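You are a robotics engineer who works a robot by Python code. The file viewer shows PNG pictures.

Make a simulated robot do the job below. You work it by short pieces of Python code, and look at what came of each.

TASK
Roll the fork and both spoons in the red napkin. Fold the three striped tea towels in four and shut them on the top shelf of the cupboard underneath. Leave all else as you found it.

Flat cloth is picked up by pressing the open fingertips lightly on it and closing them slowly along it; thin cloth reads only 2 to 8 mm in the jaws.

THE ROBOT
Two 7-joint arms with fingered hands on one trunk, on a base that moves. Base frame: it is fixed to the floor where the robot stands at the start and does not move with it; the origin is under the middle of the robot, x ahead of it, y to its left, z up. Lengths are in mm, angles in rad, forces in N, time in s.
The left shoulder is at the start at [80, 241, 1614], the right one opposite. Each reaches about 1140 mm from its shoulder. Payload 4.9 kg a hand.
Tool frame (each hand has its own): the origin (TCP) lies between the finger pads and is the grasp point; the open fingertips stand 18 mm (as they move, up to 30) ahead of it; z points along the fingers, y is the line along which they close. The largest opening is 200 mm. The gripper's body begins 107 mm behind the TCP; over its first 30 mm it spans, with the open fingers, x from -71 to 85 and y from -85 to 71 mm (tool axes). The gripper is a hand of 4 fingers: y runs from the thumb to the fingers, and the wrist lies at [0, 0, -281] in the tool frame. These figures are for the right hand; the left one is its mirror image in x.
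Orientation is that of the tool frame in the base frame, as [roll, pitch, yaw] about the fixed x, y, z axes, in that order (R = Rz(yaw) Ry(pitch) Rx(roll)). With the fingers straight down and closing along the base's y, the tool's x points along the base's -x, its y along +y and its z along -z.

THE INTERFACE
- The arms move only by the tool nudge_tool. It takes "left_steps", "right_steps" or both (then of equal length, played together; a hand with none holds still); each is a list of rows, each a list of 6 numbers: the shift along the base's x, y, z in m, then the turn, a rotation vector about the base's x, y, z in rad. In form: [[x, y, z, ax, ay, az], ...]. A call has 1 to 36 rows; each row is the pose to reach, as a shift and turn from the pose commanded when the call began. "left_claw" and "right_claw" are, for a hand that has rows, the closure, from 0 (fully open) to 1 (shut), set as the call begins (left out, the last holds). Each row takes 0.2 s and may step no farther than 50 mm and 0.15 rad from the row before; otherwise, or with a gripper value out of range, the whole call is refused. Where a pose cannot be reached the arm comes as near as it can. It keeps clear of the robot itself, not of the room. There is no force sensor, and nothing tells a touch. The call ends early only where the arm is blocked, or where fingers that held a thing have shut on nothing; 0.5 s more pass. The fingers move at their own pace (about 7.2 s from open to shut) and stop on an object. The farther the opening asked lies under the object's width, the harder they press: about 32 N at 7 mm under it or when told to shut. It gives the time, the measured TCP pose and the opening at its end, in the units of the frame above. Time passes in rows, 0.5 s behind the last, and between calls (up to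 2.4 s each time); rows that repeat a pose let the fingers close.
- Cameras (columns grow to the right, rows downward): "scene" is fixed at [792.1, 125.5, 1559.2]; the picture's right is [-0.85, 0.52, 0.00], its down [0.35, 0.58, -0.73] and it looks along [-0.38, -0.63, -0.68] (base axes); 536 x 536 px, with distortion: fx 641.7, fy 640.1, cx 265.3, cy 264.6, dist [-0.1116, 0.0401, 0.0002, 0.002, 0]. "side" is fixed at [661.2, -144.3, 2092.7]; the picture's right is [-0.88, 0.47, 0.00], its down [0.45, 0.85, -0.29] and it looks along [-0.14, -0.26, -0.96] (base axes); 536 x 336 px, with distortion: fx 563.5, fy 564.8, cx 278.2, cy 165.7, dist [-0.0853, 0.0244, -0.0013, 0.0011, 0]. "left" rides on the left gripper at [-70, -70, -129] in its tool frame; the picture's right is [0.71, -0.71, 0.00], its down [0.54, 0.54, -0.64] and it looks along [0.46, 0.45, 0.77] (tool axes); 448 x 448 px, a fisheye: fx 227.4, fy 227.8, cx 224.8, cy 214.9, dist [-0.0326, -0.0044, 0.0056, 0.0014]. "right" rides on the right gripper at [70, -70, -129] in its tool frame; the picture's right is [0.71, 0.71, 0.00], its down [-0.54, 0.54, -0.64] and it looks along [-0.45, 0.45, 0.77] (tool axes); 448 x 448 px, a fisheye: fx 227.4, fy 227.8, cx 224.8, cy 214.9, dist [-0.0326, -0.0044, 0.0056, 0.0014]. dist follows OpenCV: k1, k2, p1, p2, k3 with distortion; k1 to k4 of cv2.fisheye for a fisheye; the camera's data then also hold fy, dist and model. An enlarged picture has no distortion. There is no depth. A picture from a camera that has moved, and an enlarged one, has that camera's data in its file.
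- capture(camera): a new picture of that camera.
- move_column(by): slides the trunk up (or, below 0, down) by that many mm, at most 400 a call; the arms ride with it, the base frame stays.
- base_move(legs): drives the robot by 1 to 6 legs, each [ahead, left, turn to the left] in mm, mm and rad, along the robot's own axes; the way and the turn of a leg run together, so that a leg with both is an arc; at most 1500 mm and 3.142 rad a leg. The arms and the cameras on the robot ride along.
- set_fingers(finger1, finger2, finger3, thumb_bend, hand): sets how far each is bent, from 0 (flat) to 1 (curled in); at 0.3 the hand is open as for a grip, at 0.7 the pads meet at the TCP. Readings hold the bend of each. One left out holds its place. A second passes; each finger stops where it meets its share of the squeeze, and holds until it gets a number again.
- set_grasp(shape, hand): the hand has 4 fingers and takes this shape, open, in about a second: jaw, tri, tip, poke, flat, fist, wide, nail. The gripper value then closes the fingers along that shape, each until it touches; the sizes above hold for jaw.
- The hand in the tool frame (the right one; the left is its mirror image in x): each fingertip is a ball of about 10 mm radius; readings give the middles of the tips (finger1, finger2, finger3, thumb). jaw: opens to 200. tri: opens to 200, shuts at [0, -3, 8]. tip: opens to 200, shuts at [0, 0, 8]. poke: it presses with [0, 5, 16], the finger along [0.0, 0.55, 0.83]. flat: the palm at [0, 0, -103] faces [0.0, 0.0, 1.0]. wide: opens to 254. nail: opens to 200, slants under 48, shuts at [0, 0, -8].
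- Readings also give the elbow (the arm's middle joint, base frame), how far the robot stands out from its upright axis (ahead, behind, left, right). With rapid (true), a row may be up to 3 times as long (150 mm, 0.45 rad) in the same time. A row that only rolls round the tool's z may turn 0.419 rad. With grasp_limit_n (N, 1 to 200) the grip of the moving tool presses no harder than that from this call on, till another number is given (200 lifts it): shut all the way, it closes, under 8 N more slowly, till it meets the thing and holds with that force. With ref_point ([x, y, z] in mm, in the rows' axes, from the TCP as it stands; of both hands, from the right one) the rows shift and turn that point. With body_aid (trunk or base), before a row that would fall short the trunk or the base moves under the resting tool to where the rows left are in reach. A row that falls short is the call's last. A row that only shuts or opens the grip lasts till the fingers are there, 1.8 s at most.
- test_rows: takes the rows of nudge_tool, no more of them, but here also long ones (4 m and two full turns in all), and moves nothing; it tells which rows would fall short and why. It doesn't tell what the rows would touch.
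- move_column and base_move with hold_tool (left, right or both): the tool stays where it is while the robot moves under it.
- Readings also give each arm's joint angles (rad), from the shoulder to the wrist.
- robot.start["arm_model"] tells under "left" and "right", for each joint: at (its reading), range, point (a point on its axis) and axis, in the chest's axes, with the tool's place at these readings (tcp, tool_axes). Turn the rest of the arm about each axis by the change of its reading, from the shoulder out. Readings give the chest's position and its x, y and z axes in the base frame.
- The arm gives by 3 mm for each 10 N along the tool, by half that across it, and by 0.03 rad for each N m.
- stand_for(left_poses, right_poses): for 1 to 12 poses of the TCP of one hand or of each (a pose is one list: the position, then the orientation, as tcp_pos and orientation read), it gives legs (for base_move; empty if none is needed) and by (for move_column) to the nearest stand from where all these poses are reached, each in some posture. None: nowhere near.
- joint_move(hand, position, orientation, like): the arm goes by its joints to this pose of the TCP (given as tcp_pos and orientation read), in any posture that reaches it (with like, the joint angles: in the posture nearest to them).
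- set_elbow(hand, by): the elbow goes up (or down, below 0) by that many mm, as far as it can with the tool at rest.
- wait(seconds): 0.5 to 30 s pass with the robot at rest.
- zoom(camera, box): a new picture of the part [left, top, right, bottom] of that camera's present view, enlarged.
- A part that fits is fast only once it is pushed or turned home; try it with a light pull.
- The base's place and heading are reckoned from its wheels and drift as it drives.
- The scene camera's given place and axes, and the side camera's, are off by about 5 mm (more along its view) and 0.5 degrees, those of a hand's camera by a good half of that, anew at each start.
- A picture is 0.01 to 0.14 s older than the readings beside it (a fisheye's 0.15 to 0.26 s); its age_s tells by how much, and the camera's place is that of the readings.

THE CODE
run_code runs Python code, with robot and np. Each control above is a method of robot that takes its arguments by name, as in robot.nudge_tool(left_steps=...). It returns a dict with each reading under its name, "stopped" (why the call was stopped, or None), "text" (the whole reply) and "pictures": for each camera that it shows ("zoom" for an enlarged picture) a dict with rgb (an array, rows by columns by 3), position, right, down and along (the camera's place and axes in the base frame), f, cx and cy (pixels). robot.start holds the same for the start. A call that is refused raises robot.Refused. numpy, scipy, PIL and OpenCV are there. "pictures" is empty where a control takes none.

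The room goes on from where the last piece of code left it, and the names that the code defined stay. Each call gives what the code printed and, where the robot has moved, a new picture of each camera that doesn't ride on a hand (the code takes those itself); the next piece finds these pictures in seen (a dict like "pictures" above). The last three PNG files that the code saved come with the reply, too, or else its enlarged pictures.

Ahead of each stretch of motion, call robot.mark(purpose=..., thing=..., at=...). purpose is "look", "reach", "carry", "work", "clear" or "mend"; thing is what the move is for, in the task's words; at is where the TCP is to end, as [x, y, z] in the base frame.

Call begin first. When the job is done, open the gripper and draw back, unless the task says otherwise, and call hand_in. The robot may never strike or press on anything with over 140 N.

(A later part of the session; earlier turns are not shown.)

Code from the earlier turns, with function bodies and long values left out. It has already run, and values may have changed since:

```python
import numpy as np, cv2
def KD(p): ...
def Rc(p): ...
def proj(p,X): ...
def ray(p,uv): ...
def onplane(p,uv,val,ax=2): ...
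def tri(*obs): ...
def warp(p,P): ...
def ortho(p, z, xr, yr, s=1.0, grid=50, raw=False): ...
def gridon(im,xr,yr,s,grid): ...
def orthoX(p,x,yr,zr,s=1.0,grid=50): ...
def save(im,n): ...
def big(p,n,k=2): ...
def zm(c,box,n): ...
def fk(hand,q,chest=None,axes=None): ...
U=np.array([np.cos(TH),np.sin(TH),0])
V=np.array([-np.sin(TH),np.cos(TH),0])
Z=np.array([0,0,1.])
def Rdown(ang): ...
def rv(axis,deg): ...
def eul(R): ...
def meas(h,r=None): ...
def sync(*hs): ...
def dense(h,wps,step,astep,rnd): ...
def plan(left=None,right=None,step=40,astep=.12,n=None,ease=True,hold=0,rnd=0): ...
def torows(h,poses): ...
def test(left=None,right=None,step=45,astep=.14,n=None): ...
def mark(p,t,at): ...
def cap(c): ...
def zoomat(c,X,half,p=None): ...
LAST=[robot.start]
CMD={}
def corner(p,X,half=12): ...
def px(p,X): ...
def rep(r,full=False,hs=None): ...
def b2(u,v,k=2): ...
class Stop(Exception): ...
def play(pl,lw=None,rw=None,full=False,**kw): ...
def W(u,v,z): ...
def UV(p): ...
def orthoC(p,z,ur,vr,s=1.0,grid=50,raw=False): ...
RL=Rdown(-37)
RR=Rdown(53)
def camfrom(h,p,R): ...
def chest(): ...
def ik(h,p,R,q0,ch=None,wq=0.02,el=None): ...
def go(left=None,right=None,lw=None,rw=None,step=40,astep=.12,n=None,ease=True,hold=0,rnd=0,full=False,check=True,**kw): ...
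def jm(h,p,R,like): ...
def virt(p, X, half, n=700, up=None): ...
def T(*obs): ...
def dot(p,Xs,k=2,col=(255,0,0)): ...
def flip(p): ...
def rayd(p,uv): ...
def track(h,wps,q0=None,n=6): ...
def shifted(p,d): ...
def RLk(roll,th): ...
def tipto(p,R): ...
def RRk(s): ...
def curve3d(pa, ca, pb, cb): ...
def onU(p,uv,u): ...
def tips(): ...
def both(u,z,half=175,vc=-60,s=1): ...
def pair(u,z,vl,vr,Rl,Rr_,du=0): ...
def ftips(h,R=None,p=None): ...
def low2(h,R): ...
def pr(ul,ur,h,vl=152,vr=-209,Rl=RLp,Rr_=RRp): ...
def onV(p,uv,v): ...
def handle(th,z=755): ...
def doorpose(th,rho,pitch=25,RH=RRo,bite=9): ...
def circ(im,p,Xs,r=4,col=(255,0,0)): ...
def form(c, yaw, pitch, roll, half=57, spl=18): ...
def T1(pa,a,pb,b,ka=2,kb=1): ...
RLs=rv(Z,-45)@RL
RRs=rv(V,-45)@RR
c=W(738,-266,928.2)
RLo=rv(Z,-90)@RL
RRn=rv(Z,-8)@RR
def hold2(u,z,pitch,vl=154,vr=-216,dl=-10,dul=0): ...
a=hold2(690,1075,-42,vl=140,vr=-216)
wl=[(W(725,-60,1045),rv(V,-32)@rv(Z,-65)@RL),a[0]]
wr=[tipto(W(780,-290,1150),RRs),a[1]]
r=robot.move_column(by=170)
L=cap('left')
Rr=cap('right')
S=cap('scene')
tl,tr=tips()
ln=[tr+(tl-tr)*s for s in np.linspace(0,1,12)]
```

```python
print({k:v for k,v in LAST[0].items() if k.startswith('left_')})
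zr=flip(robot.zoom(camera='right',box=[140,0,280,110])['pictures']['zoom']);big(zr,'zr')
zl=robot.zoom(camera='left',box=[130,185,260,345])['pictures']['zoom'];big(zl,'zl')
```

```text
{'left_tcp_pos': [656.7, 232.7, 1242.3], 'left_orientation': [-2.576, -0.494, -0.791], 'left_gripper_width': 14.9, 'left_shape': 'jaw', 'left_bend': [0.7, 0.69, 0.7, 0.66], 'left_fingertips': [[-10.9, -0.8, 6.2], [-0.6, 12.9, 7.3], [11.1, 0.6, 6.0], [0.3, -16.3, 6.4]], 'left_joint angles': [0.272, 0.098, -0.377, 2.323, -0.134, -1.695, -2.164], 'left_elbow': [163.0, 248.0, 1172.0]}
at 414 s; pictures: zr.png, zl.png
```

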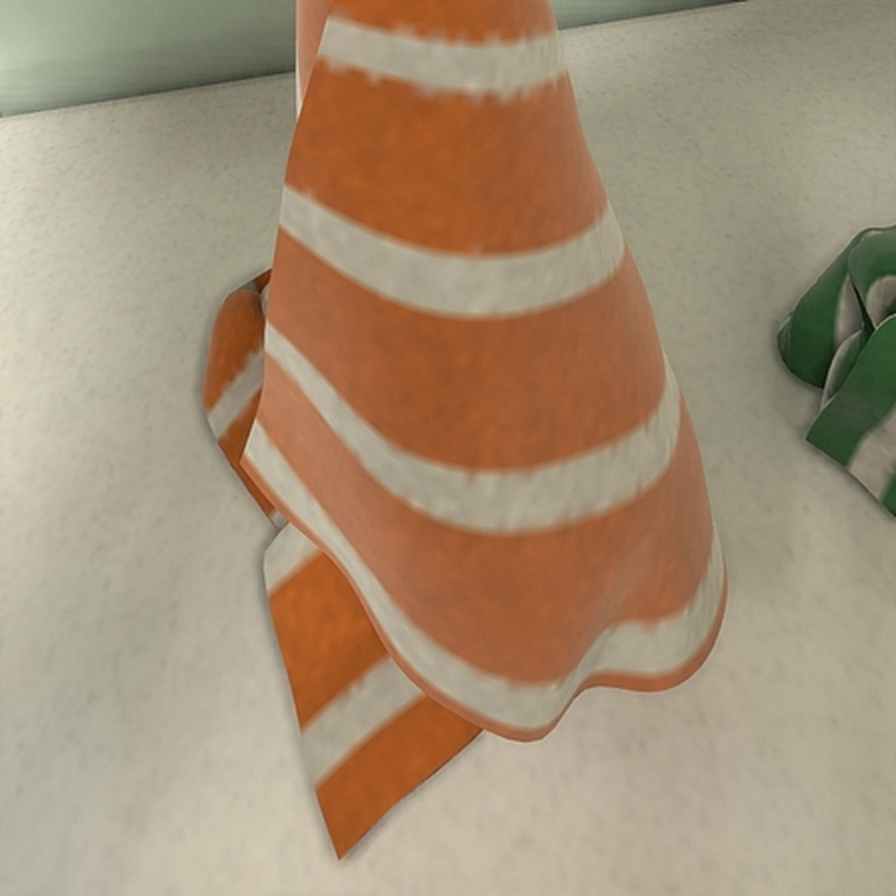

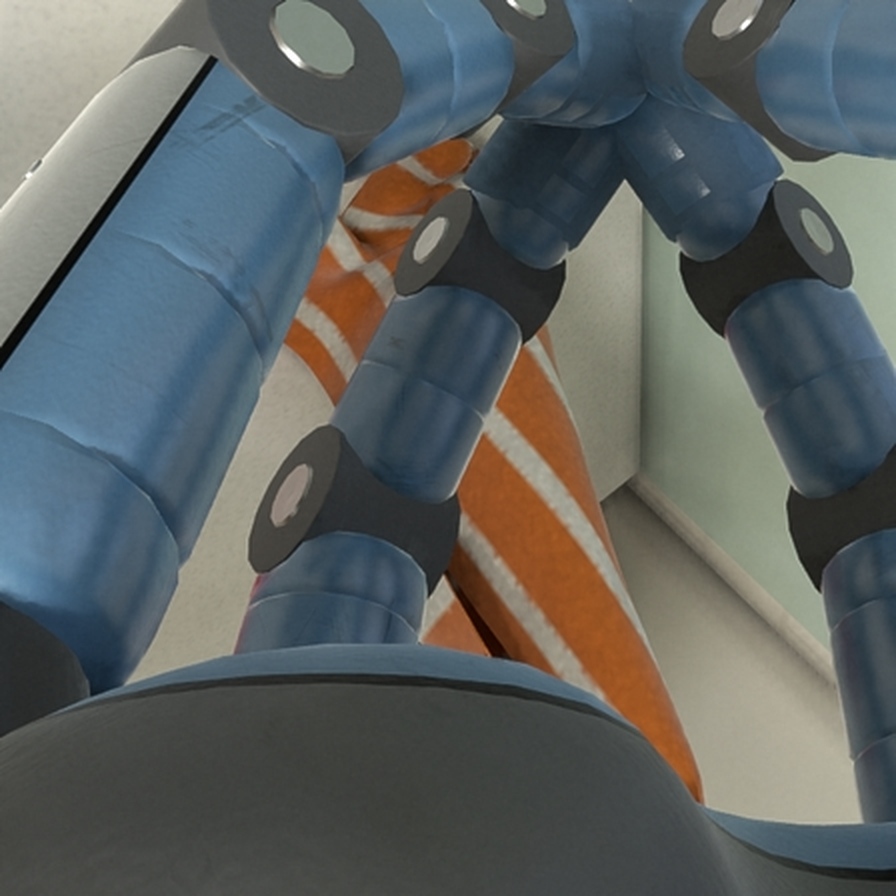

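```python
for nm,p in (('S',(340,860)),('cross',(265,570)),('long',(483,735))): print(nm,UV(onplane(zr,b2(*p),912)).round(0))
print('Q',[UV(onplane(zr,b2(242,462),z)).round(0) for z in (970,990,1010)],[UV(onplane(zr,b2(535,740),z)).round(0) for z in (970,990,1010)])
print(UV(tr))
```

```text
S [ 695. -185.  912.]
cross [ 758. -164.  912.]
long [ 711. -229.  912.]
Q [array([ 749., -162.,  970.]), array([ 735., -165.,  990.]), array([ 721., -167., 1010.])] [array([ 679., -237.,  970.]), array([ 669., -235.,  990.]), array([ 659., -233., 1010.])]
[ 690.6 -215.1 1246.1]
at 414 s; pictures: none, as the robot has not moved
```

```python
RLs=rv(Z,-70)@RL
mark('mend','orange striped tea towel, take its second corner again',W(690,-190,929))
r=robot.move_column(by=-90,hold_tool='right');LAST[0]=r;sync('left');rep(r,hs=['left','right'])
go(left=[(W(670,-40,1060),rv(V,-20)@rv(Z,-80)@RL),(W(680,-165,975),RLs)],right=[tipto(W(800,-262,1215),rv(V,-44)@RRn),tipto(W(828,-275,1208),rv(V,-45)@RRn)],lw=72,step=35,rnd=1,hold=2,grasp_limit_n=15)
L=cap('left');big(L,'L')
save(orthoC(L,912,(620,820),(-300,-100),s=4),'o')
```

```text
t=415.7 stopped=None
 l [656.5, 232.3, 1154.0] err [0.0, 0.0, 0.0] 0.0deg w=15.5 elbow [164.0, 248.0, 1083.0] q [0.26, 0.1, -0.37, 2.33, -0.14, -1.7, -2.16]
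 r [705.4, -118.7, 1255.0] err [-1.1, -0.8, 0.7] 0.0deg w=0.4 elbow [327.0, -367.0, 1171.0] q [0.6, 0.61, -0.98, 2.24, 0.27, -1.85, -0.12]
t=419.5 stopped=None
 l [696.9, -67.2, 974.1] err [0.6, 1.6, -0.9] 0.3deg w=72.0 elbow [351.0, 156.0, 1176.0] q [-0.25, 0.6, -0.34, 1.31, 0.19, -1.87, -1.27]
 r [850.2, -158.8, 1215.6] err [-0.3, -0.6, -0.2] 0.4deg w=0.4 elbow [354.0, -380.0, 1196.0] q [0.58, 0.69, -0.92, 1.87, 0.32, -1.49, -0.23]
at 420 s; pictures: scene, side, L.png, o.png
```

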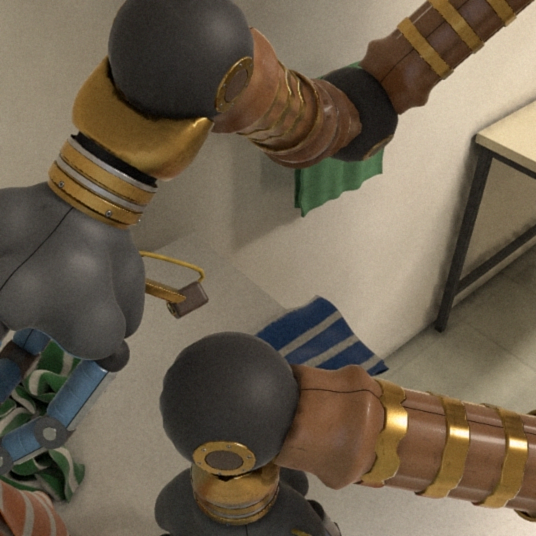

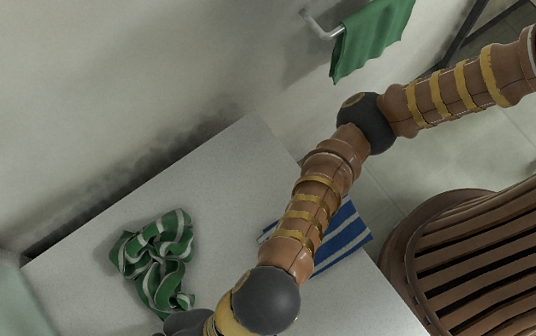

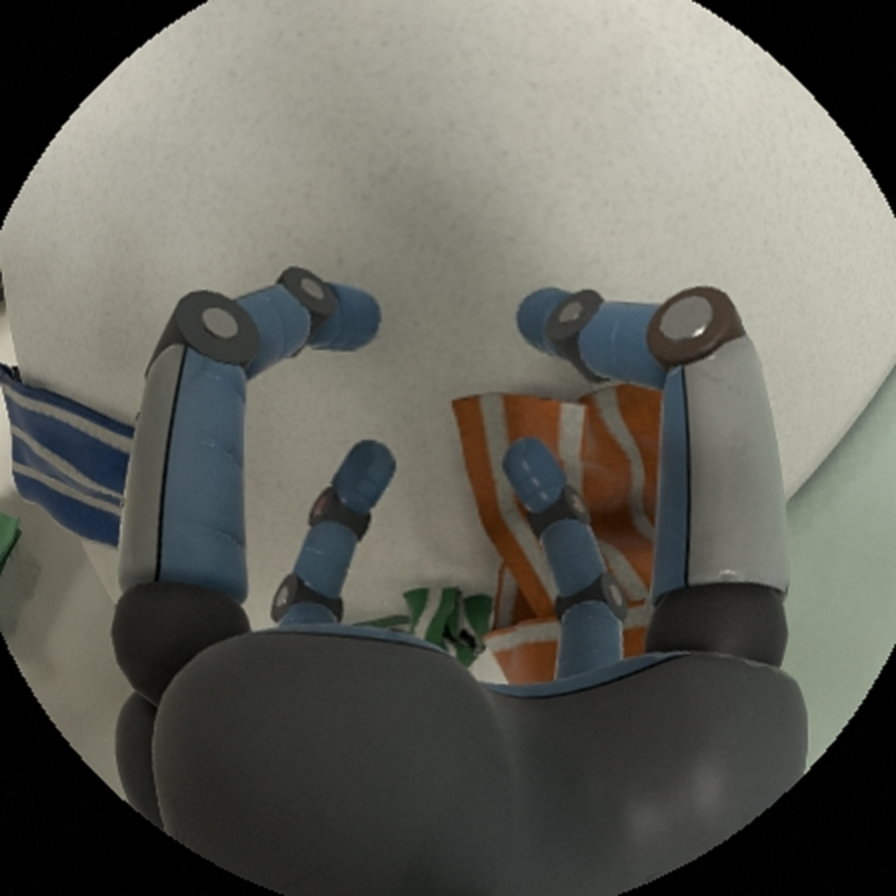

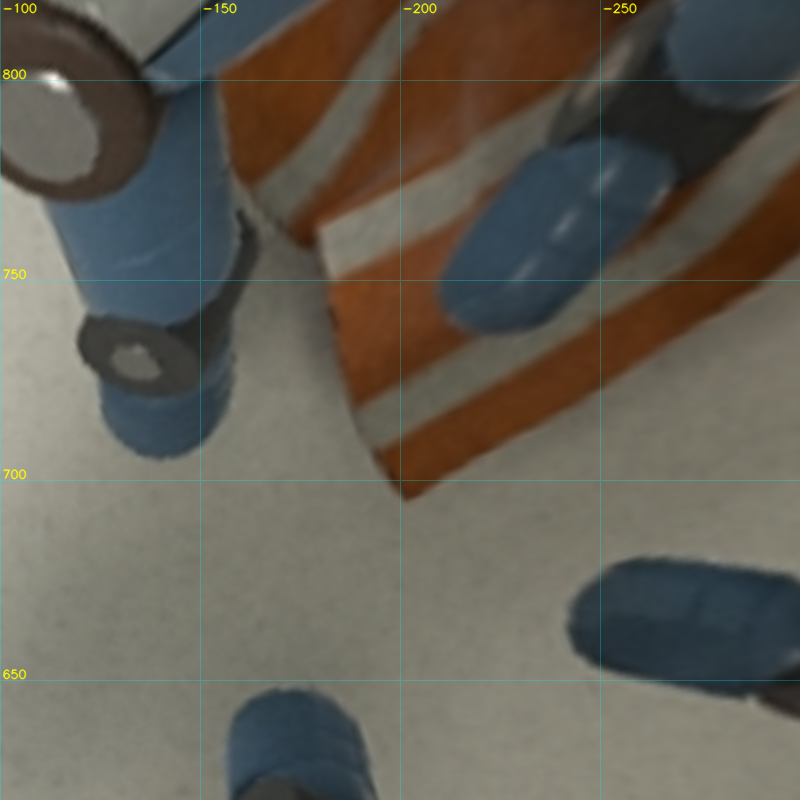

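```python
RLs=rv(Z,-60)@RL
c=W(689,-216,928.3)
go(left=[(c+14*Z,RLs),(c,RLs)],n=5)
go(left=[(c+W(34,-9,0),RLs)],lw=0,n=13,ease=False,hold=3,grasp_limit_n=4,full=True)
go(left=[(W(718,-215,955),rv(V,-4)@RLs),(W(705,-165,1000),rv(V,-16)@rv(Z,-65)@RL)],right=[tipto(W(815,-272,1185),rv(V,-45)@RRn)],lw=0,rw=0,grasp_limit_n=15,step=25,rnd=1,full=True)
L=cap('left');big(L,'L');big(robot.zoom(camera='left',box=[170,130,290,250])['pictures']['zoom'],'zl')
```

```text
t=421.1 stopped=None
 l [713.4, -117.6, 929.9] err [1.0, 0.4, 1.6] 0.5deg w=72.2 elbow [367.0, 120.0, 1201.0] q [-0.36, 0.68, -0.31, 1.05, 0.19, -1.7, -1.07]
Traceback (most recent call last):
  File "code171", line 4, in <module>
    go(left=[(c+W(34,-9,0),RLs)],lw=0,n=13,ease=False,hold=3,grasp_limit_n=4,full=True)
    ~~^^^^^^^^^^^^^^^^^^^^^^^^^^^^^^^^^^^^^^^^^^^^^^^^^^^^^^^^^^^^^^^^^^^^^^^^^^^^^^^^^
  File "code85", line 22, in go
    if 'every row is in reach' not in t: raise Stop('not moved: '+t.split('\n')[0][:400])
                                         ^^^^^^^^^^^^^^^^^^^^^^^^^^^^^^^^^^^^^^^^^^^^^^^^
Stop: not moved: left hand would fall short: row 8, 9, 10, 11, 12, 13, 14, 15, 16 (row 8: the arm would meet the other arm; short by 4.0 mm and 0.0 rad; the last pose is in reach with the trunk moved by 50.0 mm; with body_aid the robot looks for a place from which the rows are in reach)
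at 421 s; pictures: scene, side
```

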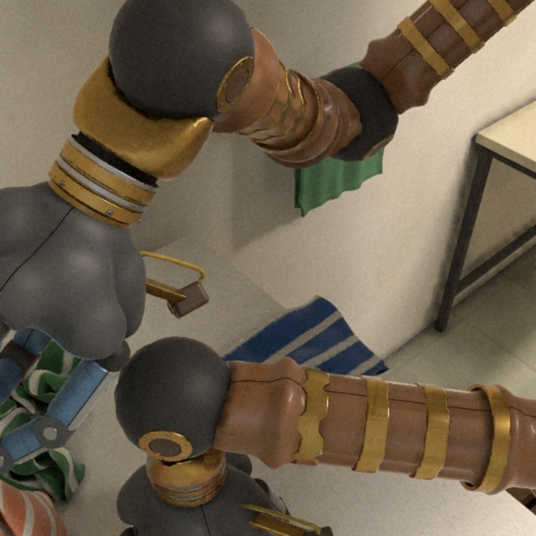

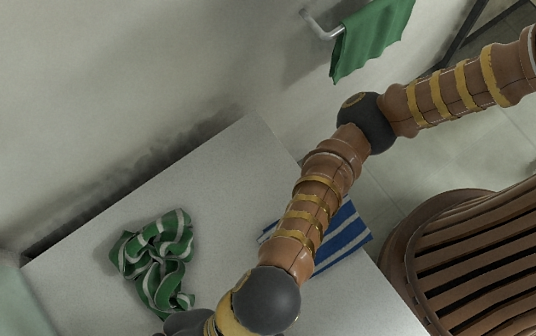

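```python
import inspect
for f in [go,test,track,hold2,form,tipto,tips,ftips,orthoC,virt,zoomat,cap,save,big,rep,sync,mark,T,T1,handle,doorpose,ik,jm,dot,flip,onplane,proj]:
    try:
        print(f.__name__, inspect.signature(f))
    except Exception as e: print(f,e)
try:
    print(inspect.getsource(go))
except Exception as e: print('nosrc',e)
print({h:(UV(CMD[h][0]).round(1)) for h in CMD})
print(LAST[0]['text'][:3000])
```

```text
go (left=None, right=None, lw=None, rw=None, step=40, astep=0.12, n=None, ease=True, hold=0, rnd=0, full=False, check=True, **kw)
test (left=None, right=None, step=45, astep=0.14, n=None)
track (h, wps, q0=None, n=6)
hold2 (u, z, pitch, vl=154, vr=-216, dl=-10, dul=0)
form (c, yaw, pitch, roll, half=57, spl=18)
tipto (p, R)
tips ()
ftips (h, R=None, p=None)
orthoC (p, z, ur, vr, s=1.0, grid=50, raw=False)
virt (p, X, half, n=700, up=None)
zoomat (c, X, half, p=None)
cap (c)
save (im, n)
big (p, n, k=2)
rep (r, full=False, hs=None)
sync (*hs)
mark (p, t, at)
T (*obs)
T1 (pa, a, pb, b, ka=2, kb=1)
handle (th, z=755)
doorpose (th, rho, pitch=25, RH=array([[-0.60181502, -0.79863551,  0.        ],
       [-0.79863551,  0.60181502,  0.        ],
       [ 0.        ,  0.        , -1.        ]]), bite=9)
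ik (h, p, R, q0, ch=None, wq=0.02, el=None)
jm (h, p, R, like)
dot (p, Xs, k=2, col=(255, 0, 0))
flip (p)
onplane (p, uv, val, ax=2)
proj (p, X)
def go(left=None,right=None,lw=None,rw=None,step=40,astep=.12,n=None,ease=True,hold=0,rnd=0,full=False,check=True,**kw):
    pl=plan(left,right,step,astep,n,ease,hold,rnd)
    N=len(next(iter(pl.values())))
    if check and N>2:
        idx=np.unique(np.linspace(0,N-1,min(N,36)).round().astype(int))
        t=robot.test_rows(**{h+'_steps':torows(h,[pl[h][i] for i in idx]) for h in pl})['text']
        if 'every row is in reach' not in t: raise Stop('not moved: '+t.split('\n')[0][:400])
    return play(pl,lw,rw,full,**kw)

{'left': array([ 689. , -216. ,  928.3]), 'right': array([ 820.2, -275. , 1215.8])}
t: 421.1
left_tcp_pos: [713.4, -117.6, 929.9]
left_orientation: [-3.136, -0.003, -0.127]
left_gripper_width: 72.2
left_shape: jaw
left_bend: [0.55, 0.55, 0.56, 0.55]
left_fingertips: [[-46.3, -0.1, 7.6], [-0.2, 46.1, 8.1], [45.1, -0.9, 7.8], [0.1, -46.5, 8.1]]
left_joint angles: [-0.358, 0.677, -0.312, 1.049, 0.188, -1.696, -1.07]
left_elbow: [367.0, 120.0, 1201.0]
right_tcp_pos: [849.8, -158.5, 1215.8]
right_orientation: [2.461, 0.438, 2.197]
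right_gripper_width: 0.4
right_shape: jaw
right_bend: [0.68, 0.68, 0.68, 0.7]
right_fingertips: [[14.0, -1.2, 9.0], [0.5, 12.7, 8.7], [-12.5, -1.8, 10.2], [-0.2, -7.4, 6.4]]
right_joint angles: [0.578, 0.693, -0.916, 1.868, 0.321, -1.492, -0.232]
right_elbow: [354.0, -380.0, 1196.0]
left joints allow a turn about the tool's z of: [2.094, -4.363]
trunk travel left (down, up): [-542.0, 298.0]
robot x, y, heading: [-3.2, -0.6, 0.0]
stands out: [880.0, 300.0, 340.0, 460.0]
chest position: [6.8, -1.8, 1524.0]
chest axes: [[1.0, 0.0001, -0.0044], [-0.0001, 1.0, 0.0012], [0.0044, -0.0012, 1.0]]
at 421 s; pictures: none, as the robot has not moved
```

```python
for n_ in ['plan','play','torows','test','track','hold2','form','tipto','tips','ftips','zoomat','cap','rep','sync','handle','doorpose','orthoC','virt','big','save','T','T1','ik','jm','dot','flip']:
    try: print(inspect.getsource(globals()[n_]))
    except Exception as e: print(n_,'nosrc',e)
ps=cap('scene'); pl=cap('left'); pr=cap('right')
big(ps,'s.png'); big(pl,'l.png'); big(pr,'r.png')
```

```text
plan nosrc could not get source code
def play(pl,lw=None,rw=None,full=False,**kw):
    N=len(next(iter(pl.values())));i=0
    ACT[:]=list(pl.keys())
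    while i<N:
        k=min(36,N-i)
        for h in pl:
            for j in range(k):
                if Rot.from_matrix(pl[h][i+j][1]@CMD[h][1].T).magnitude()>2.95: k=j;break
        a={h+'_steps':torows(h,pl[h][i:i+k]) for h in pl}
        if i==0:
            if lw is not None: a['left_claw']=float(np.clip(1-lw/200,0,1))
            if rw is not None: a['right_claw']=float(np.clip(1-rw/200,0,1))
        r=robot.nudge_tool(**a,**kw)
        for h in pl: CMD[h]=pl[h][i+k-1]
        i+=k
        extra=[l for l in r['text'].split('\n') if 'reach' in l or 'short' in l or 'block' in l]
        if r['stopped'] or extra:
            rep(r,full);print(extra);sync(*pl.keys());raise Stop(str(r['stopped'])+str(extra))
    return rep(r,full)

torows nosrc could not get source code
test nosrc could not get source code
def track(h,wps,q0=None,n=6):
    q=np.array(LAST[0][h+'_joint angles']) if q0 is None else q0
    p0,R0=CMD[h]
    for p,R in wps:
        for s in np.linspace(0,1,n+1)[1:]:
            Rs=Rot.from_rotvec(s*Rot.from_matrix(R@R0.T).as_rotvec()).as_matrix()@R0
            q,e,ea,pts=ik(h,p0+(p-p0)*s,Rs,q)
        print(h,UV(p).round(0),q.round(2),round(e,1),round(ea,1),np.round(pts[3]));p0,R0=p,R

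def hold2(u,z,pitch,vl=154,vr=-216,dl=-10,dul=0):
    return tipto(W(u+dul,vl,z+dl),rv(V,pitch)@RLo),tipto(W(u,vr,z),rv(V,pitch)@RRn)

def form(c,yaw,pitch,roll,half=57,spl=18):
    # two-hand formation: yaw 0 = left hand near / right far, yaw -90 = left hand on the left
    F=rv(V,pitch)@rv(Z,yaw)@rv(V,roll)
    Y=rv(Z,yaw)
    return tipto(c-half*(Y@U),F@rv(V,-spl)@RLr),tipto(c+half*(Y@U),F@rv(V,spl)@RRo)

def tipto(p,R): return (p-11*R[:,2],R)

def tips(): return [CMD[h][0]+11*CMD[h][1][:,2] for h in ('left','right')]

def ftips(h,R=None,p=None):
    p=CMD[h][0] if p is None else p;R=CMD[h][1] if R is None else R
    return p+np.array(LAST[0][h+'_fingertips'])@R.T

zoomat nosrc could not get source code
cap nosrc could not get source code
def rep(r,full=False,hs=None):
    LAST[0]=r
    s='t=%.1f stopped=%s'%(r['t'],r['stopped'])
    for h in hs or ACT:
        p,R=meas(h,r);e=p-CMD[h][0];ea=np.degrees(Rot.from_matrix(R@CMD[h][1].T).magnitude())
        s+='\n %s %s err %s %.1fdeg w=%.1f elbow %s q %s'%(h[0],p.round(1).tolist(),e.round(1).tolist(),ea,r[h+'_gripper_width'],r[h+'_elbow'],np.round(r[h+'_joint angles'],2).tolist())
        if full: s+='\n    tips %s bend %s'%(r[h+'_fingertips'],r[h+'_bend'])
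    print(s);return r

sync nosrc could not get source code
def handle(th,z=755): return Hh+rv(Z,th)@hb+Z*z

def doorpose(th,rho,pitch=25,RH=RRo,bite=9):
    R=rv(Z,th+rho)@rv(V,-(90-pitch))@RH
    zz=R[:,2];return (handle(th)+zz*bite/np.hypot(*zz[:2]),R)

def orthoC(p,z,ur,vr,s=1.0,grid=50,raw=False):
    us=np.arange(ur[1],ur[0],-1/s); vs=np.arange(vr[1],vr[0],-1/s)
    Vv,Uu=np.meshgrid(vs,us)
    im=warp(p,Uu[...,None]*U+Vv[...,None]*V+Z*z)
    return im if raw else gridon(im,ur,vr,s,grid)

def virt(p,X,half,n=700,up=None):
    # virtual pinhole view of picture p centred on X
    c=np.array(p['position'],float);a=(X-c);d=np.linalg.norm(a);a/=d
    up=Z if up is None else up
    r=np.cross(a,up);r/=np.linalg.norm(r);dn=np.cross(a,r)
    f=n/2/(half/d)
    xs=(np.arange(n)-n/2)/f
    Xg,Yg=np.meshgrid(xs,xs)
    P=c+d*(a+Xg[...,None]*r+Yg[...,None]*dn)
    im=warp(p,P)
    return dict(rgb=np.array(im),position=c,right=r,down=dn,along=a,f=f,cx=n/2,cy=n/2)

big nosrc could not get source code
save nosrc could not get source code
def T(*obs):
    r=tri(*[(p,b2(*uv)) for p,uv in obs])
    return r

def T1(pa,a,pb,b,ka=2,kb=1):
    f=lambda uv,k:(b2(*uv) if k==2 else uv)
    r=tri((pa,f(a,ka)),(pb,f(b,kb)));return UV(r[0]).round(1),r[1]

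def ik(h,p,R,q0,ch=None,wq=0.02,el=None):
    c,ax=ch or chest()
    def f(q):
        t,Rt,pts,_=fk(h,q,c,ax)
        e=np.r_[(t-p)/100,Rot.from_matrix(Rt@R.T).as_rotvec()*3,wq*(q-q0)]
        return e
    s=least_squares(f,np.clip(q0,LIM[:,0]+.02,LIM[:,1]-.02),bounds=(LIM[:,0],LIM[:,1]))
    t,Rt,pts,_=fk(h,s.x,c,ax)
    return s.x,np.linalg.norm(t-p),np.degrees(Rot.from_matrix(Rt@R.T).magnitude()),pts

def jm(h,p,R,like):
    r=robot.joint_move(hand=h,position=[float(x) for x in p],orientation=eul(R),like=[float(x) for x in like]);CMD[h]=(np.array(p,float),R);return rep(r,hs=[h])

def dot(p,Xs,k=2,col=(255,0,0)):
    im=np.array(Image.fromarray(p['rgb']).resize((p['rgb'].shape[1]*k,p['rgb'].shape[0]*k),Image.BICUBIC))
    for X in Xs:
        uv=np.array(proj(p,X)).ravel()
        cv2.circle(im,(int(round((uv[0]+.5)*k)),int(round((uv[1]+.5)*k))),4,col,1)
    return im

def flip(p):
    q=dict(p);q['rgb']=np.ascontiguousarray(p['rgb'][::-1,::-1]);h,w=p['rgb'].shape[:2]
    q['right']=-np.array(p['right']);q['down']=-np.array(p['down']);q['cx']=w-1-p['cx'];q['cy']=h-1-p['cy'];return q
at 421 s; pictures: s.png.png, l.png.png, r.png.png
```

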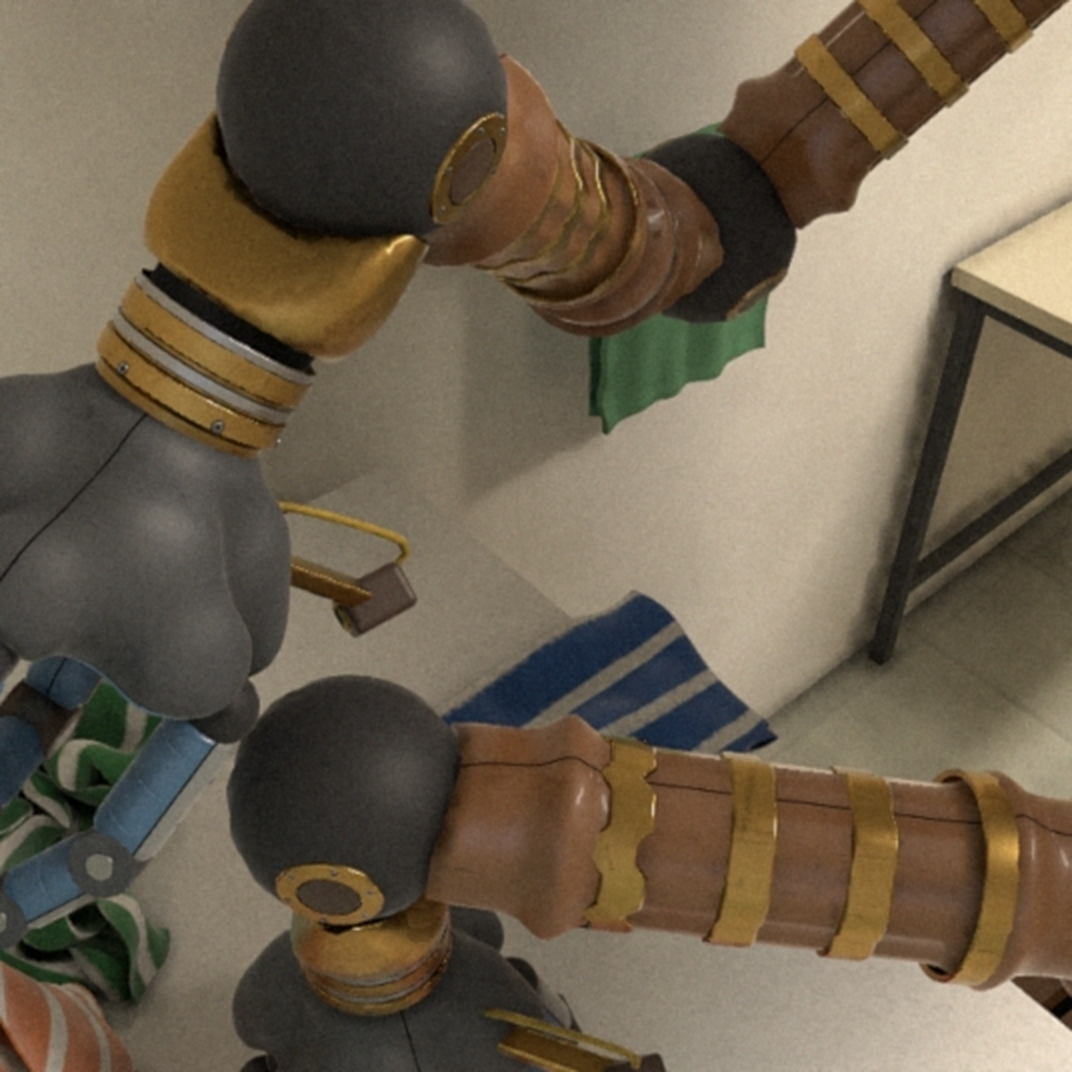

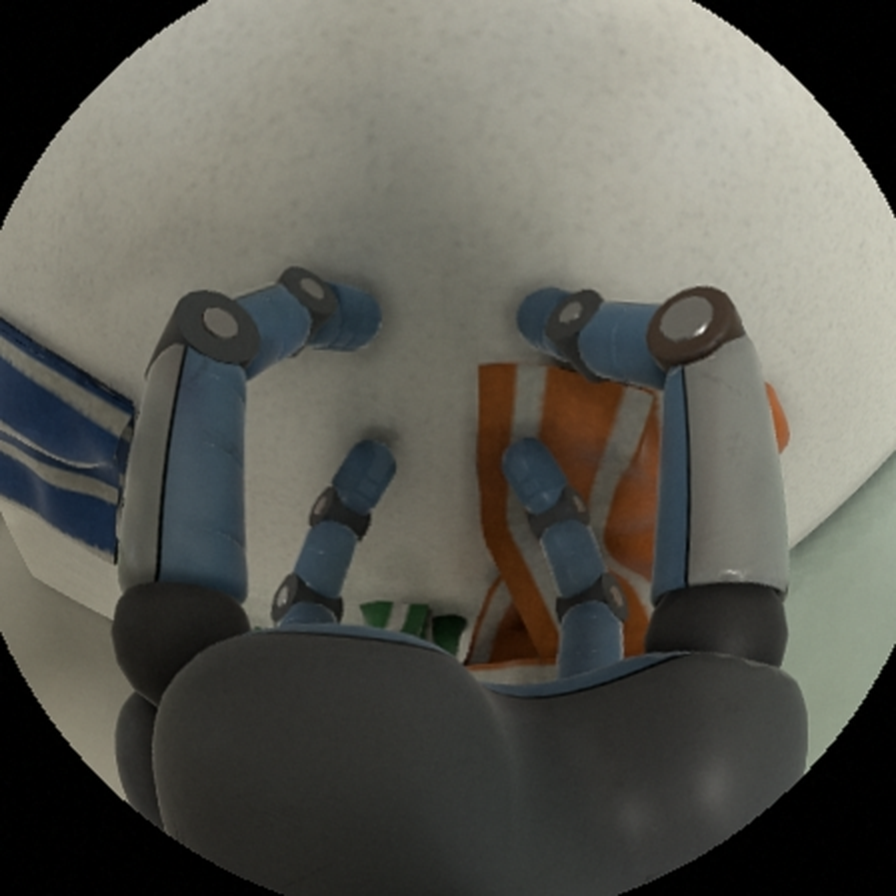

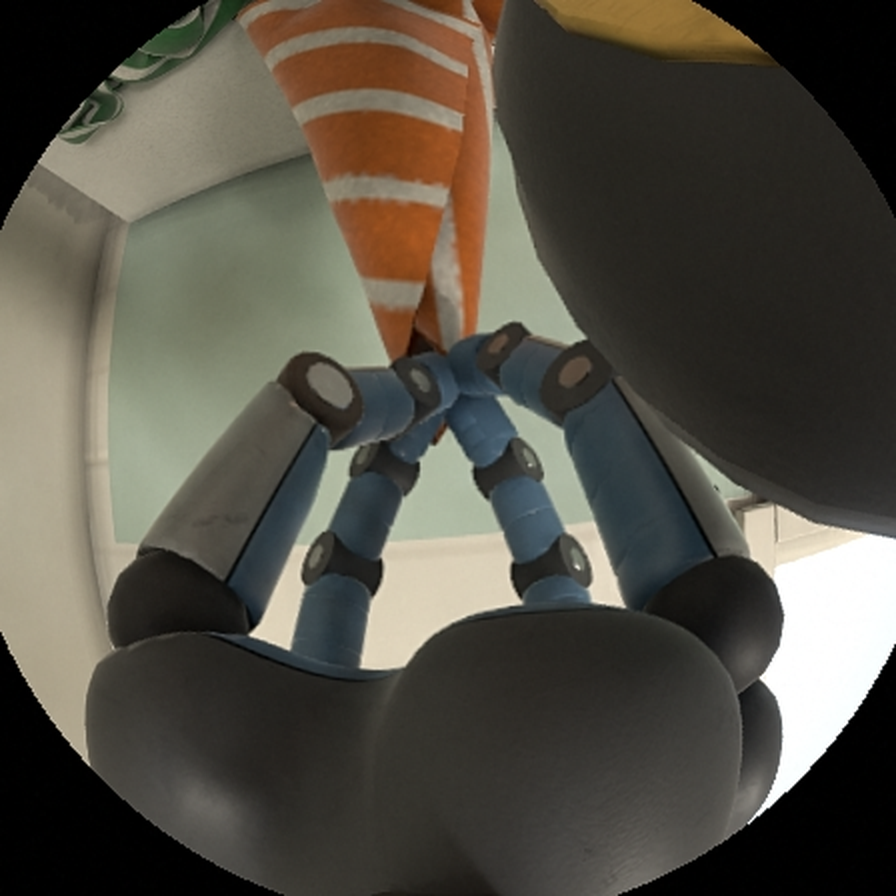

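```python
c=CMD['left'][0].copy(); pR,R_R=CMD['right']
for d in [W(10,-12,0),W(15,-15,0),W(20,-20,0),W(0,-20,0)]:
    print(UV(d).round(), test(left=[(c+W(34,-9,0),RLs)],right=[(pR+d,R_R)],n=13))
```

```text
left hand would fall short: row 13 (row 13: the arm would meet the other arm; short by 3.0 mm and 0.0 rad; the last pose is in reach with the trunk moved by 50.0 mm; with body_aid the robot looks for a place from which the rows are in reach)
left fingertips at the last pose, as now bent (base frame): [[702.0, -116.0, 919.0], [742.0, -167.0, 919.0], [792.0, -127.0, 920.0], [753.0, -76.0, 919.0]]
right fingertips at the last pose, as now bent (base frame): [[860.0, -159.0, 1203.0], [874.0, -159.0, 1217.0], [875.0, -179.0, 1214.0], [863.0, -173.0, 1207.0]]
[ 10. -12.   0.] {'stopped': None, 'text': 'left hand would fall short: row 13 (row 13: the arm would meet the other arm; short by 3.0 mm and 0.0 rad; the last pose is in reach with the trunk moved by 50.0 mm; with body_aid the robot looks for a place from which the rows are in reach)\nleft fingertips at the last pose, as now bent (base frame): [[702.0, -116.0, 919.0], [742.0, -167.0, 919.0], [792.0, -127.0, 920.0], [753.0, -76.0, 919.0]]\nright fingertips at the last pose, as now bent (base frame): [[860.0, -159.0, 1203.0], [874.0, -159.0, 1217.0], [875.0, -179.0, 1214.0], [863.0, -173.0, 1207.0]]', 'left hand would fall short': 'row 13 (row 13: the arm would meet the other arm; short by 3.0 mm and 0.0 rad; the last pose is in reach with the trunk moved by 50.0 mm; with body_aid the robot looks for a place from which the rows are in reach)', 'left fingertips at the last pose, as now bent (base frame)': [[702.0, -116.0, 919.0], [742.0, -167.0, 919.0], [792.0, -127.0, 920.0], [753.0, -76.0, 919.0]], 'right fingertips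 at the last pose, as now bent (base frame)': [[860.0, -159.0, 1203.0], [874.0, -159.0, 1217.0], [875.0, -179.0, 1214.0], [863.0, -173.0, 1207.0]], 'pictures': {}}
every row is in reach
left fingertips at the last pose, as now bent (base frame): [[702.0, -116.0, 919.0], [742.0, -167.0, 919.0], [792.0, -127.0, 920.0], [753.0, -76.0, 919.0]]
right fingertips at the last pose, as now bent (base frame): [[865.0, -161.0, 1203.0], [879.0, -162.0, 1217.0], [880.0, -181.0, 1214.0], [868.0, -175.0, 1207.0]]
[ 15. -15.   0.] {'stopped': None, 'text': 'every row is in reach\nleft fingertips at the last pose, as now bent (base frame): [[702.0, -116.0, 919.0], [742.0, -167.0, 919.0], [792.0, -127.0, 920.0], [753.0, -76.0, 919.0]]\nright fingertips at the last pose, as now bent (base frame): [[865.0, -161.0, 1203.0], [879.0, -162.0, 1217.0], [880.0, -181.0, 1214.0], [868.0, -175.0, 1207.0]]', 'every row is in reach': '', 'left fingertips at the last pose, as now bent (base frame)': [[702.0, -116.0, 919.0], [742.0, -167.0, 919.0], [792.0, -127.0, 920.0], [753.0, -76.0, 919.0]], 'right fingertips at the last pose, as now bent (base frame)': [[865.0, -161.0, 1203.0], [879.0, -162.0, 1217.0], [880.0, -181.0, 1214.0], [868.0, -175.0, 1207.0]], 'pictures': {}}
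every row is in reach
left fingertips at the last pose, as now bent (base frame): [[702.0, -116.0, 919.0], [742.0, -167.0, 919.0], [792.0, -127.0, 920.0], [753.0, -76.0, 919.0]]
right fingertips at the last pose, as now bent (base frame): [[871.0, -165.0, 1203.0], [885.0, -166.0, 1217.0], [886.0, -185.0, 1214.0], [874.0, -180.0, 1207.0]]
[ 20. -20.   0.] {'stopped': None, 'text': 'every row is in reach\nleft fingertips at the last pose, as now bent (base frame): [[702.0, -116.0, 919.0], [742.0, -167.0, 919.0], [792.0, -127.0, 920.0], [753.0, -76.0, 919.0]]\nright fingertips at the last pose, as now bent (base frame): [[871.0, -165.0, 1203.0], [885.0, -166.0, 1217.0], [886.0, -185.0, 1214.0], [874.0, -180.0, 1207.0]]', 'every row is in reach': '', 'left fingertips at the last pose, as now bent (base frame)': [[702.0, -116.0, 919.0], [742.0, -167.0, 919.0], [792.0, -127.0, 920.0], [753.0, -76.0, 919.0]], 'right fingertips at the last pose, as now bent (base frame)': [[871.0, -165.0, 1203.0], [885.0, -166.0, 1217.0], [886.0, -185.0, 1214.0], [874.0, -180.0, 1207.0]], 'pictures': {}}
left hand would fall short: row 12, 13 (row 12: the arm would meet the other arm; short by 4.0 mm and 0.0 rad; the last pose is in reach with the trunk moved by 50.0 mm; with body_aid the robot looks for a place from which the rows are in reach)
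left fingertips at the last pose, as now bent (base frame): [[702.0, -116.0, 919.0], [742.0, -167.0, 919.0], [792.0, -127.0, 920.0], [753.0, -76.0, 919.0]]
right fingertips at the last pose, as now bent (base frame): [[851.0, -168.0, 1203.0], [865.0, -169.0, 1217.0], [866.0, -188.0, 1214.0], [854.0, -182.0, 1207.0]]
[  0. -20.   0.] {'stopped': None, 'text': 'left hand would fall short: row 12, 13 (row 12: the arm would meet the other arm; short by 4.0 mm and 0.0 rad; the last pose is in reach with the trunk moved by 50.0 mm; with body_aid the robot looks for a place from which the rows are in reach)\nleft fingertips at the last pose, as now bent (base frame): [[702.0, -116.0, 919.0], [742.0, -167.0, 919.0], [792.0, -127.0, 920.0], [753.0, -76.0, 919.0]]\nright fingertips at the last pose, as now bent (base frame): [[851.0, -168.0, 1203.0], [865.0, -169.0, 1217.0], [866.0, -188.0, 1214.0], [854.0, -182.0, 1207.0]]', 'left hand would fall short': 'row 12, 13 (row 12: the arm would meet the other arm; short by 4.0 mm and 0.0 rad; the last pose is in reach with the trunk moved by 50.0 mm; with body_aid the robot looks for a place from which the rows are in reach)', 'left fingertips at the last pose, as now bent (base frame)': [[702.0, -116.0, 919.0], [742.0, -167.0, 919.0], [792.0, -127.0, 920.0], [753.0, -76.0, 919.0]], 'right fingertips at the last pose, as now bent (base frame)': [[851.0, -168.0, 1203.0], [865.0, -169.0, 1217.0], [866.0, -188.0, 1214.0], [854.0, -182.0, 1207.0]], 'pictures': {}}
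at 421 s; pictures: scene, side
```

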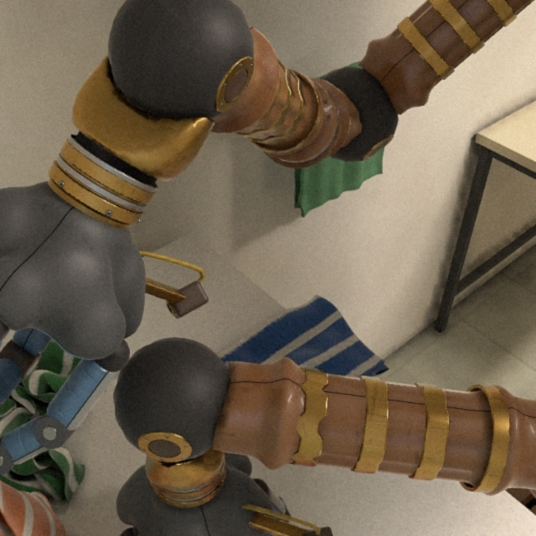

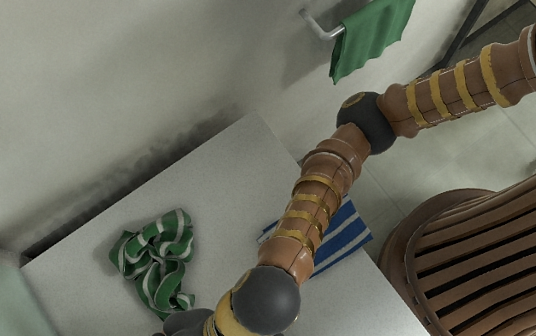

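```python
mark('reach','orange tea towel, second corner',c+W(34,-9,0))
go(left=[(c+W(34,-9,0),RLs)],right=[(pR+W(20,-18,-4),R_R)],lw=0,n=13,ease=False,hold=3,grasp_limit_n=4,full=True)
pl=cap('left'); big(pl,'l')
X=CMD['left'][0]-Z*10
save(virt(pl,X,70,up=U)['rgb'],'lv')
```

```text
t=424.7 stopped=None
 l [748.7, -122.0, 930.7] err [1.4, 0.2, 2.4] 0.0deg w=1.9 elbow [396.0, 105.0, 1235.0] q [-0.37, 0.78, -0.3, 0.86, 0.21, -1.62, -1.1]
    tips [[-12.0, -0.6, 8.7], [-1.2, 12.9, 9.0], [16.5, 1.0, 9.5], [-0.1, -10.7, 9.1]] bend [0.69, 0.68, 0.67, 0.7]
 r [872.4, -173.4, 1212.2] err [-0.4, -0.2, 0.4] 0.4deg w=0.0 elbow [361.0, -384.0, 1204.0] q [0.57, 0.72, -0.9, 1.8, 0.35, -1.45, -0.26]
    tips [[14.0, -1.0, 10.5], [-0.7, 14.3, 9.1], [-13.8, -0.7, 11.1], [0.4, -7.9, 6.8]] bend [0.67, 0.68, 0.67, 0.7]
at 425 s; pictures: scene, side, l.png, lv.png
```

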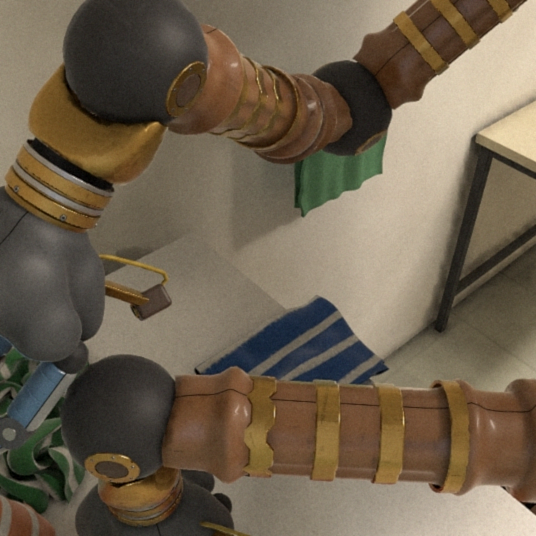

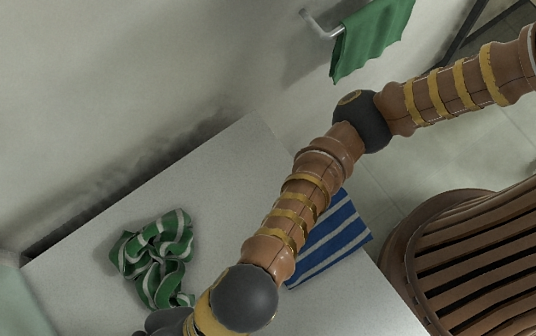

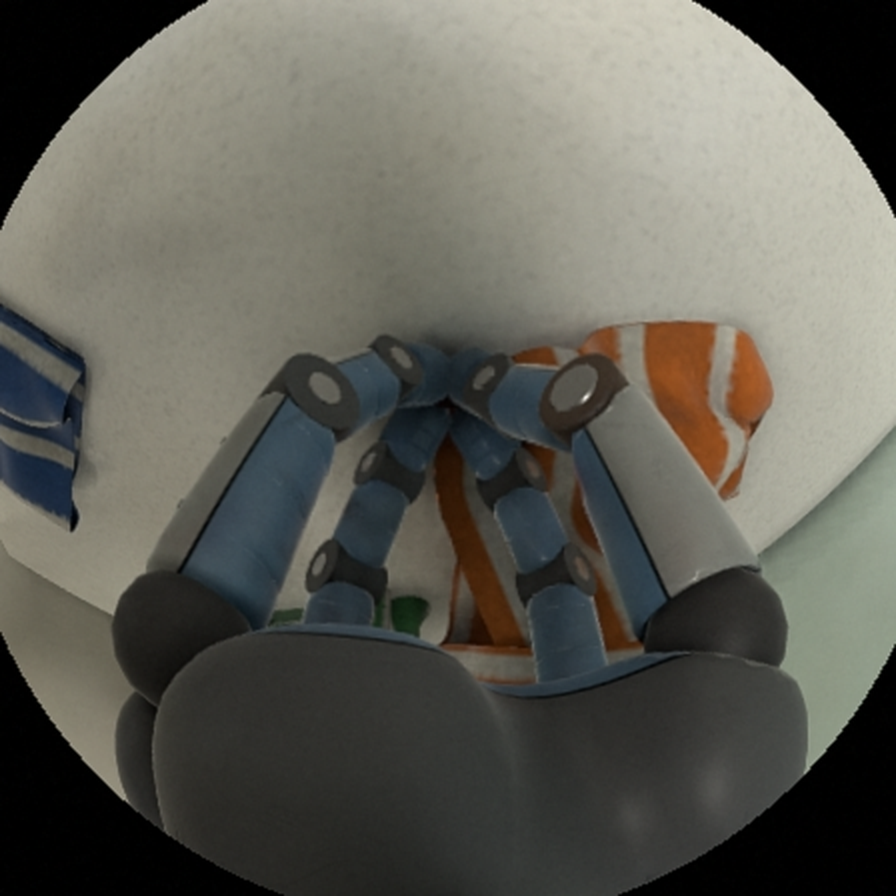

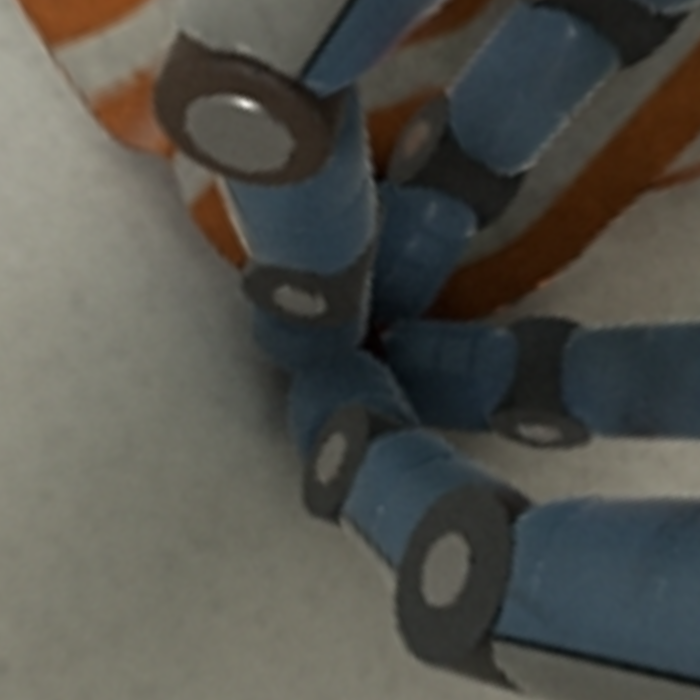

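```python
z=zoomat('left',X,38)
im=z['rgb'].astype(float); im=np.clip(255*(im/255)**0.55,0,255).astype(np.uint8)
save(im,'lz')
print(im.shape)
```

```text
(448, 448, 3)
at 425 s; pictures: lz.png
```

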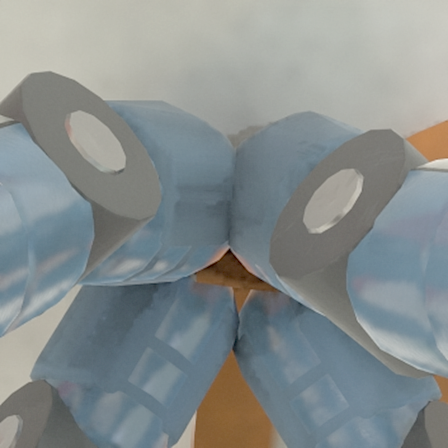

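```python
c1=CMD['left'][0].copy()
mark('carry','orange tea towel, second corner',c1+W(-12,15,45))
go(left=[(c1+W(0,0,1),RLs),(c1+W(-2,2,12),RLs),(c1+W(-12,15,45),RLs)],lw=0,n=7,grasp_limit_n=15,full=True)
pl=cap('left'); big(pl,'l')
X=CMD['left'][0]-Z*10
z=zoomat('left',X,60)
im=z['rgb'].astype(float); im=np.clip(255*(im/255)**0.6,0,255).astype(np.uint8)
save(im,'lz')
pr=cap('right'); big(pr,'r')
```

```text
Traceback (most recent call last):
  File "code177", line 3, in <module>
    go(left=[(c1+W(0,0,1),RLs),(c1+W(-2,2,12),RLs),(c1+W(-12,15,45),RLs)],lw=0,n=7,grasp_limit_n=15,full=True)
    ~~^^^^^^^^^^^^^^^^^^^^^^^^^^^^^^^^^^^^^^^^^^^^^^^^^^^^^^^^^^^^^^^^^^^^^^^^^^^^^^^^^^^^^^^^^^^^^^^^^^^^^^^^
  File "code85", line 22, in go
    if 'every row is in reach' not in t: raise Stop('not moved: '+t.split('\n')[0][:400])
                                         ^^^^^^^^^^^^^^^^^^^^^^^^^^^^^^^^^^^^^^^^^^^^^^^^
Stop: not moved: left hand would fall short: row 2, 3, 4, 5, 6, 7 (row 2: the arm would meet the other arm; short by 6.0 mm and 0.0 rad; the last pose is in reach with the trunk moved by -150.0 mm; with body_aid the robot looks for a place from which the rows are in reach)
at 425 s; pictures: scene, side
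```

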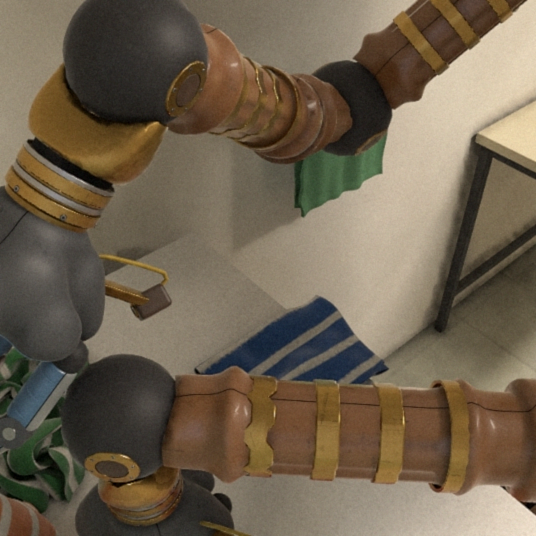

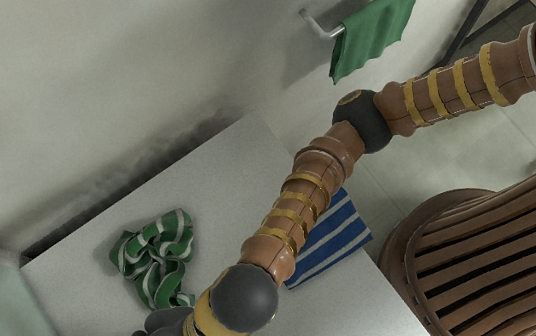

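```python
mark('carry','orange tea towel, second corner',c1+W(-25,45,45))
for wp in ([(c1+W(-4,6,6),RLs),(c1+W(-25,45,45),RLs)],[(c1+W(-8,10,6),RLs),(c1+W(-35,55,45),RLs)]):
    try:
        go(left=wp,lw=0,n=7,grasp_limit_n=15,full=True);break
    except Stop as e: print(e)
pl=cap('left'); big(pl,'l')
X=CMD['left'][0]-Z*10
z=zoomat('left',X,60)
im=z['rgb'].astype(float); im=np.clip(255*(im/255)**0.6,0,255).astype(np.uint8)
save(im,'lz')
pr=cap('right'); big(pr,'r')
```

```text
t=426.7 stopped=None
 l [716.5, -80.0, 971.9] err [0.2, 1.1, -1.4] 0.2deg w=1.9 elbow [366.0, 142.0, 1192.0] q [-0.29, 0.65, -0.31, 1.2, 0.19, -1.82, -1.11]
    tips [[-11.4, -0.7, 7.8], [0.1, 11.4, 7.9], [12.5, 3.9, 7.9], [-0.4, -9.9, 9.7]] bend [0.7, 0.7, 0.69, 0.7]
at 427 s; pictures: scene, side, l.png, lz.png, r.png
```

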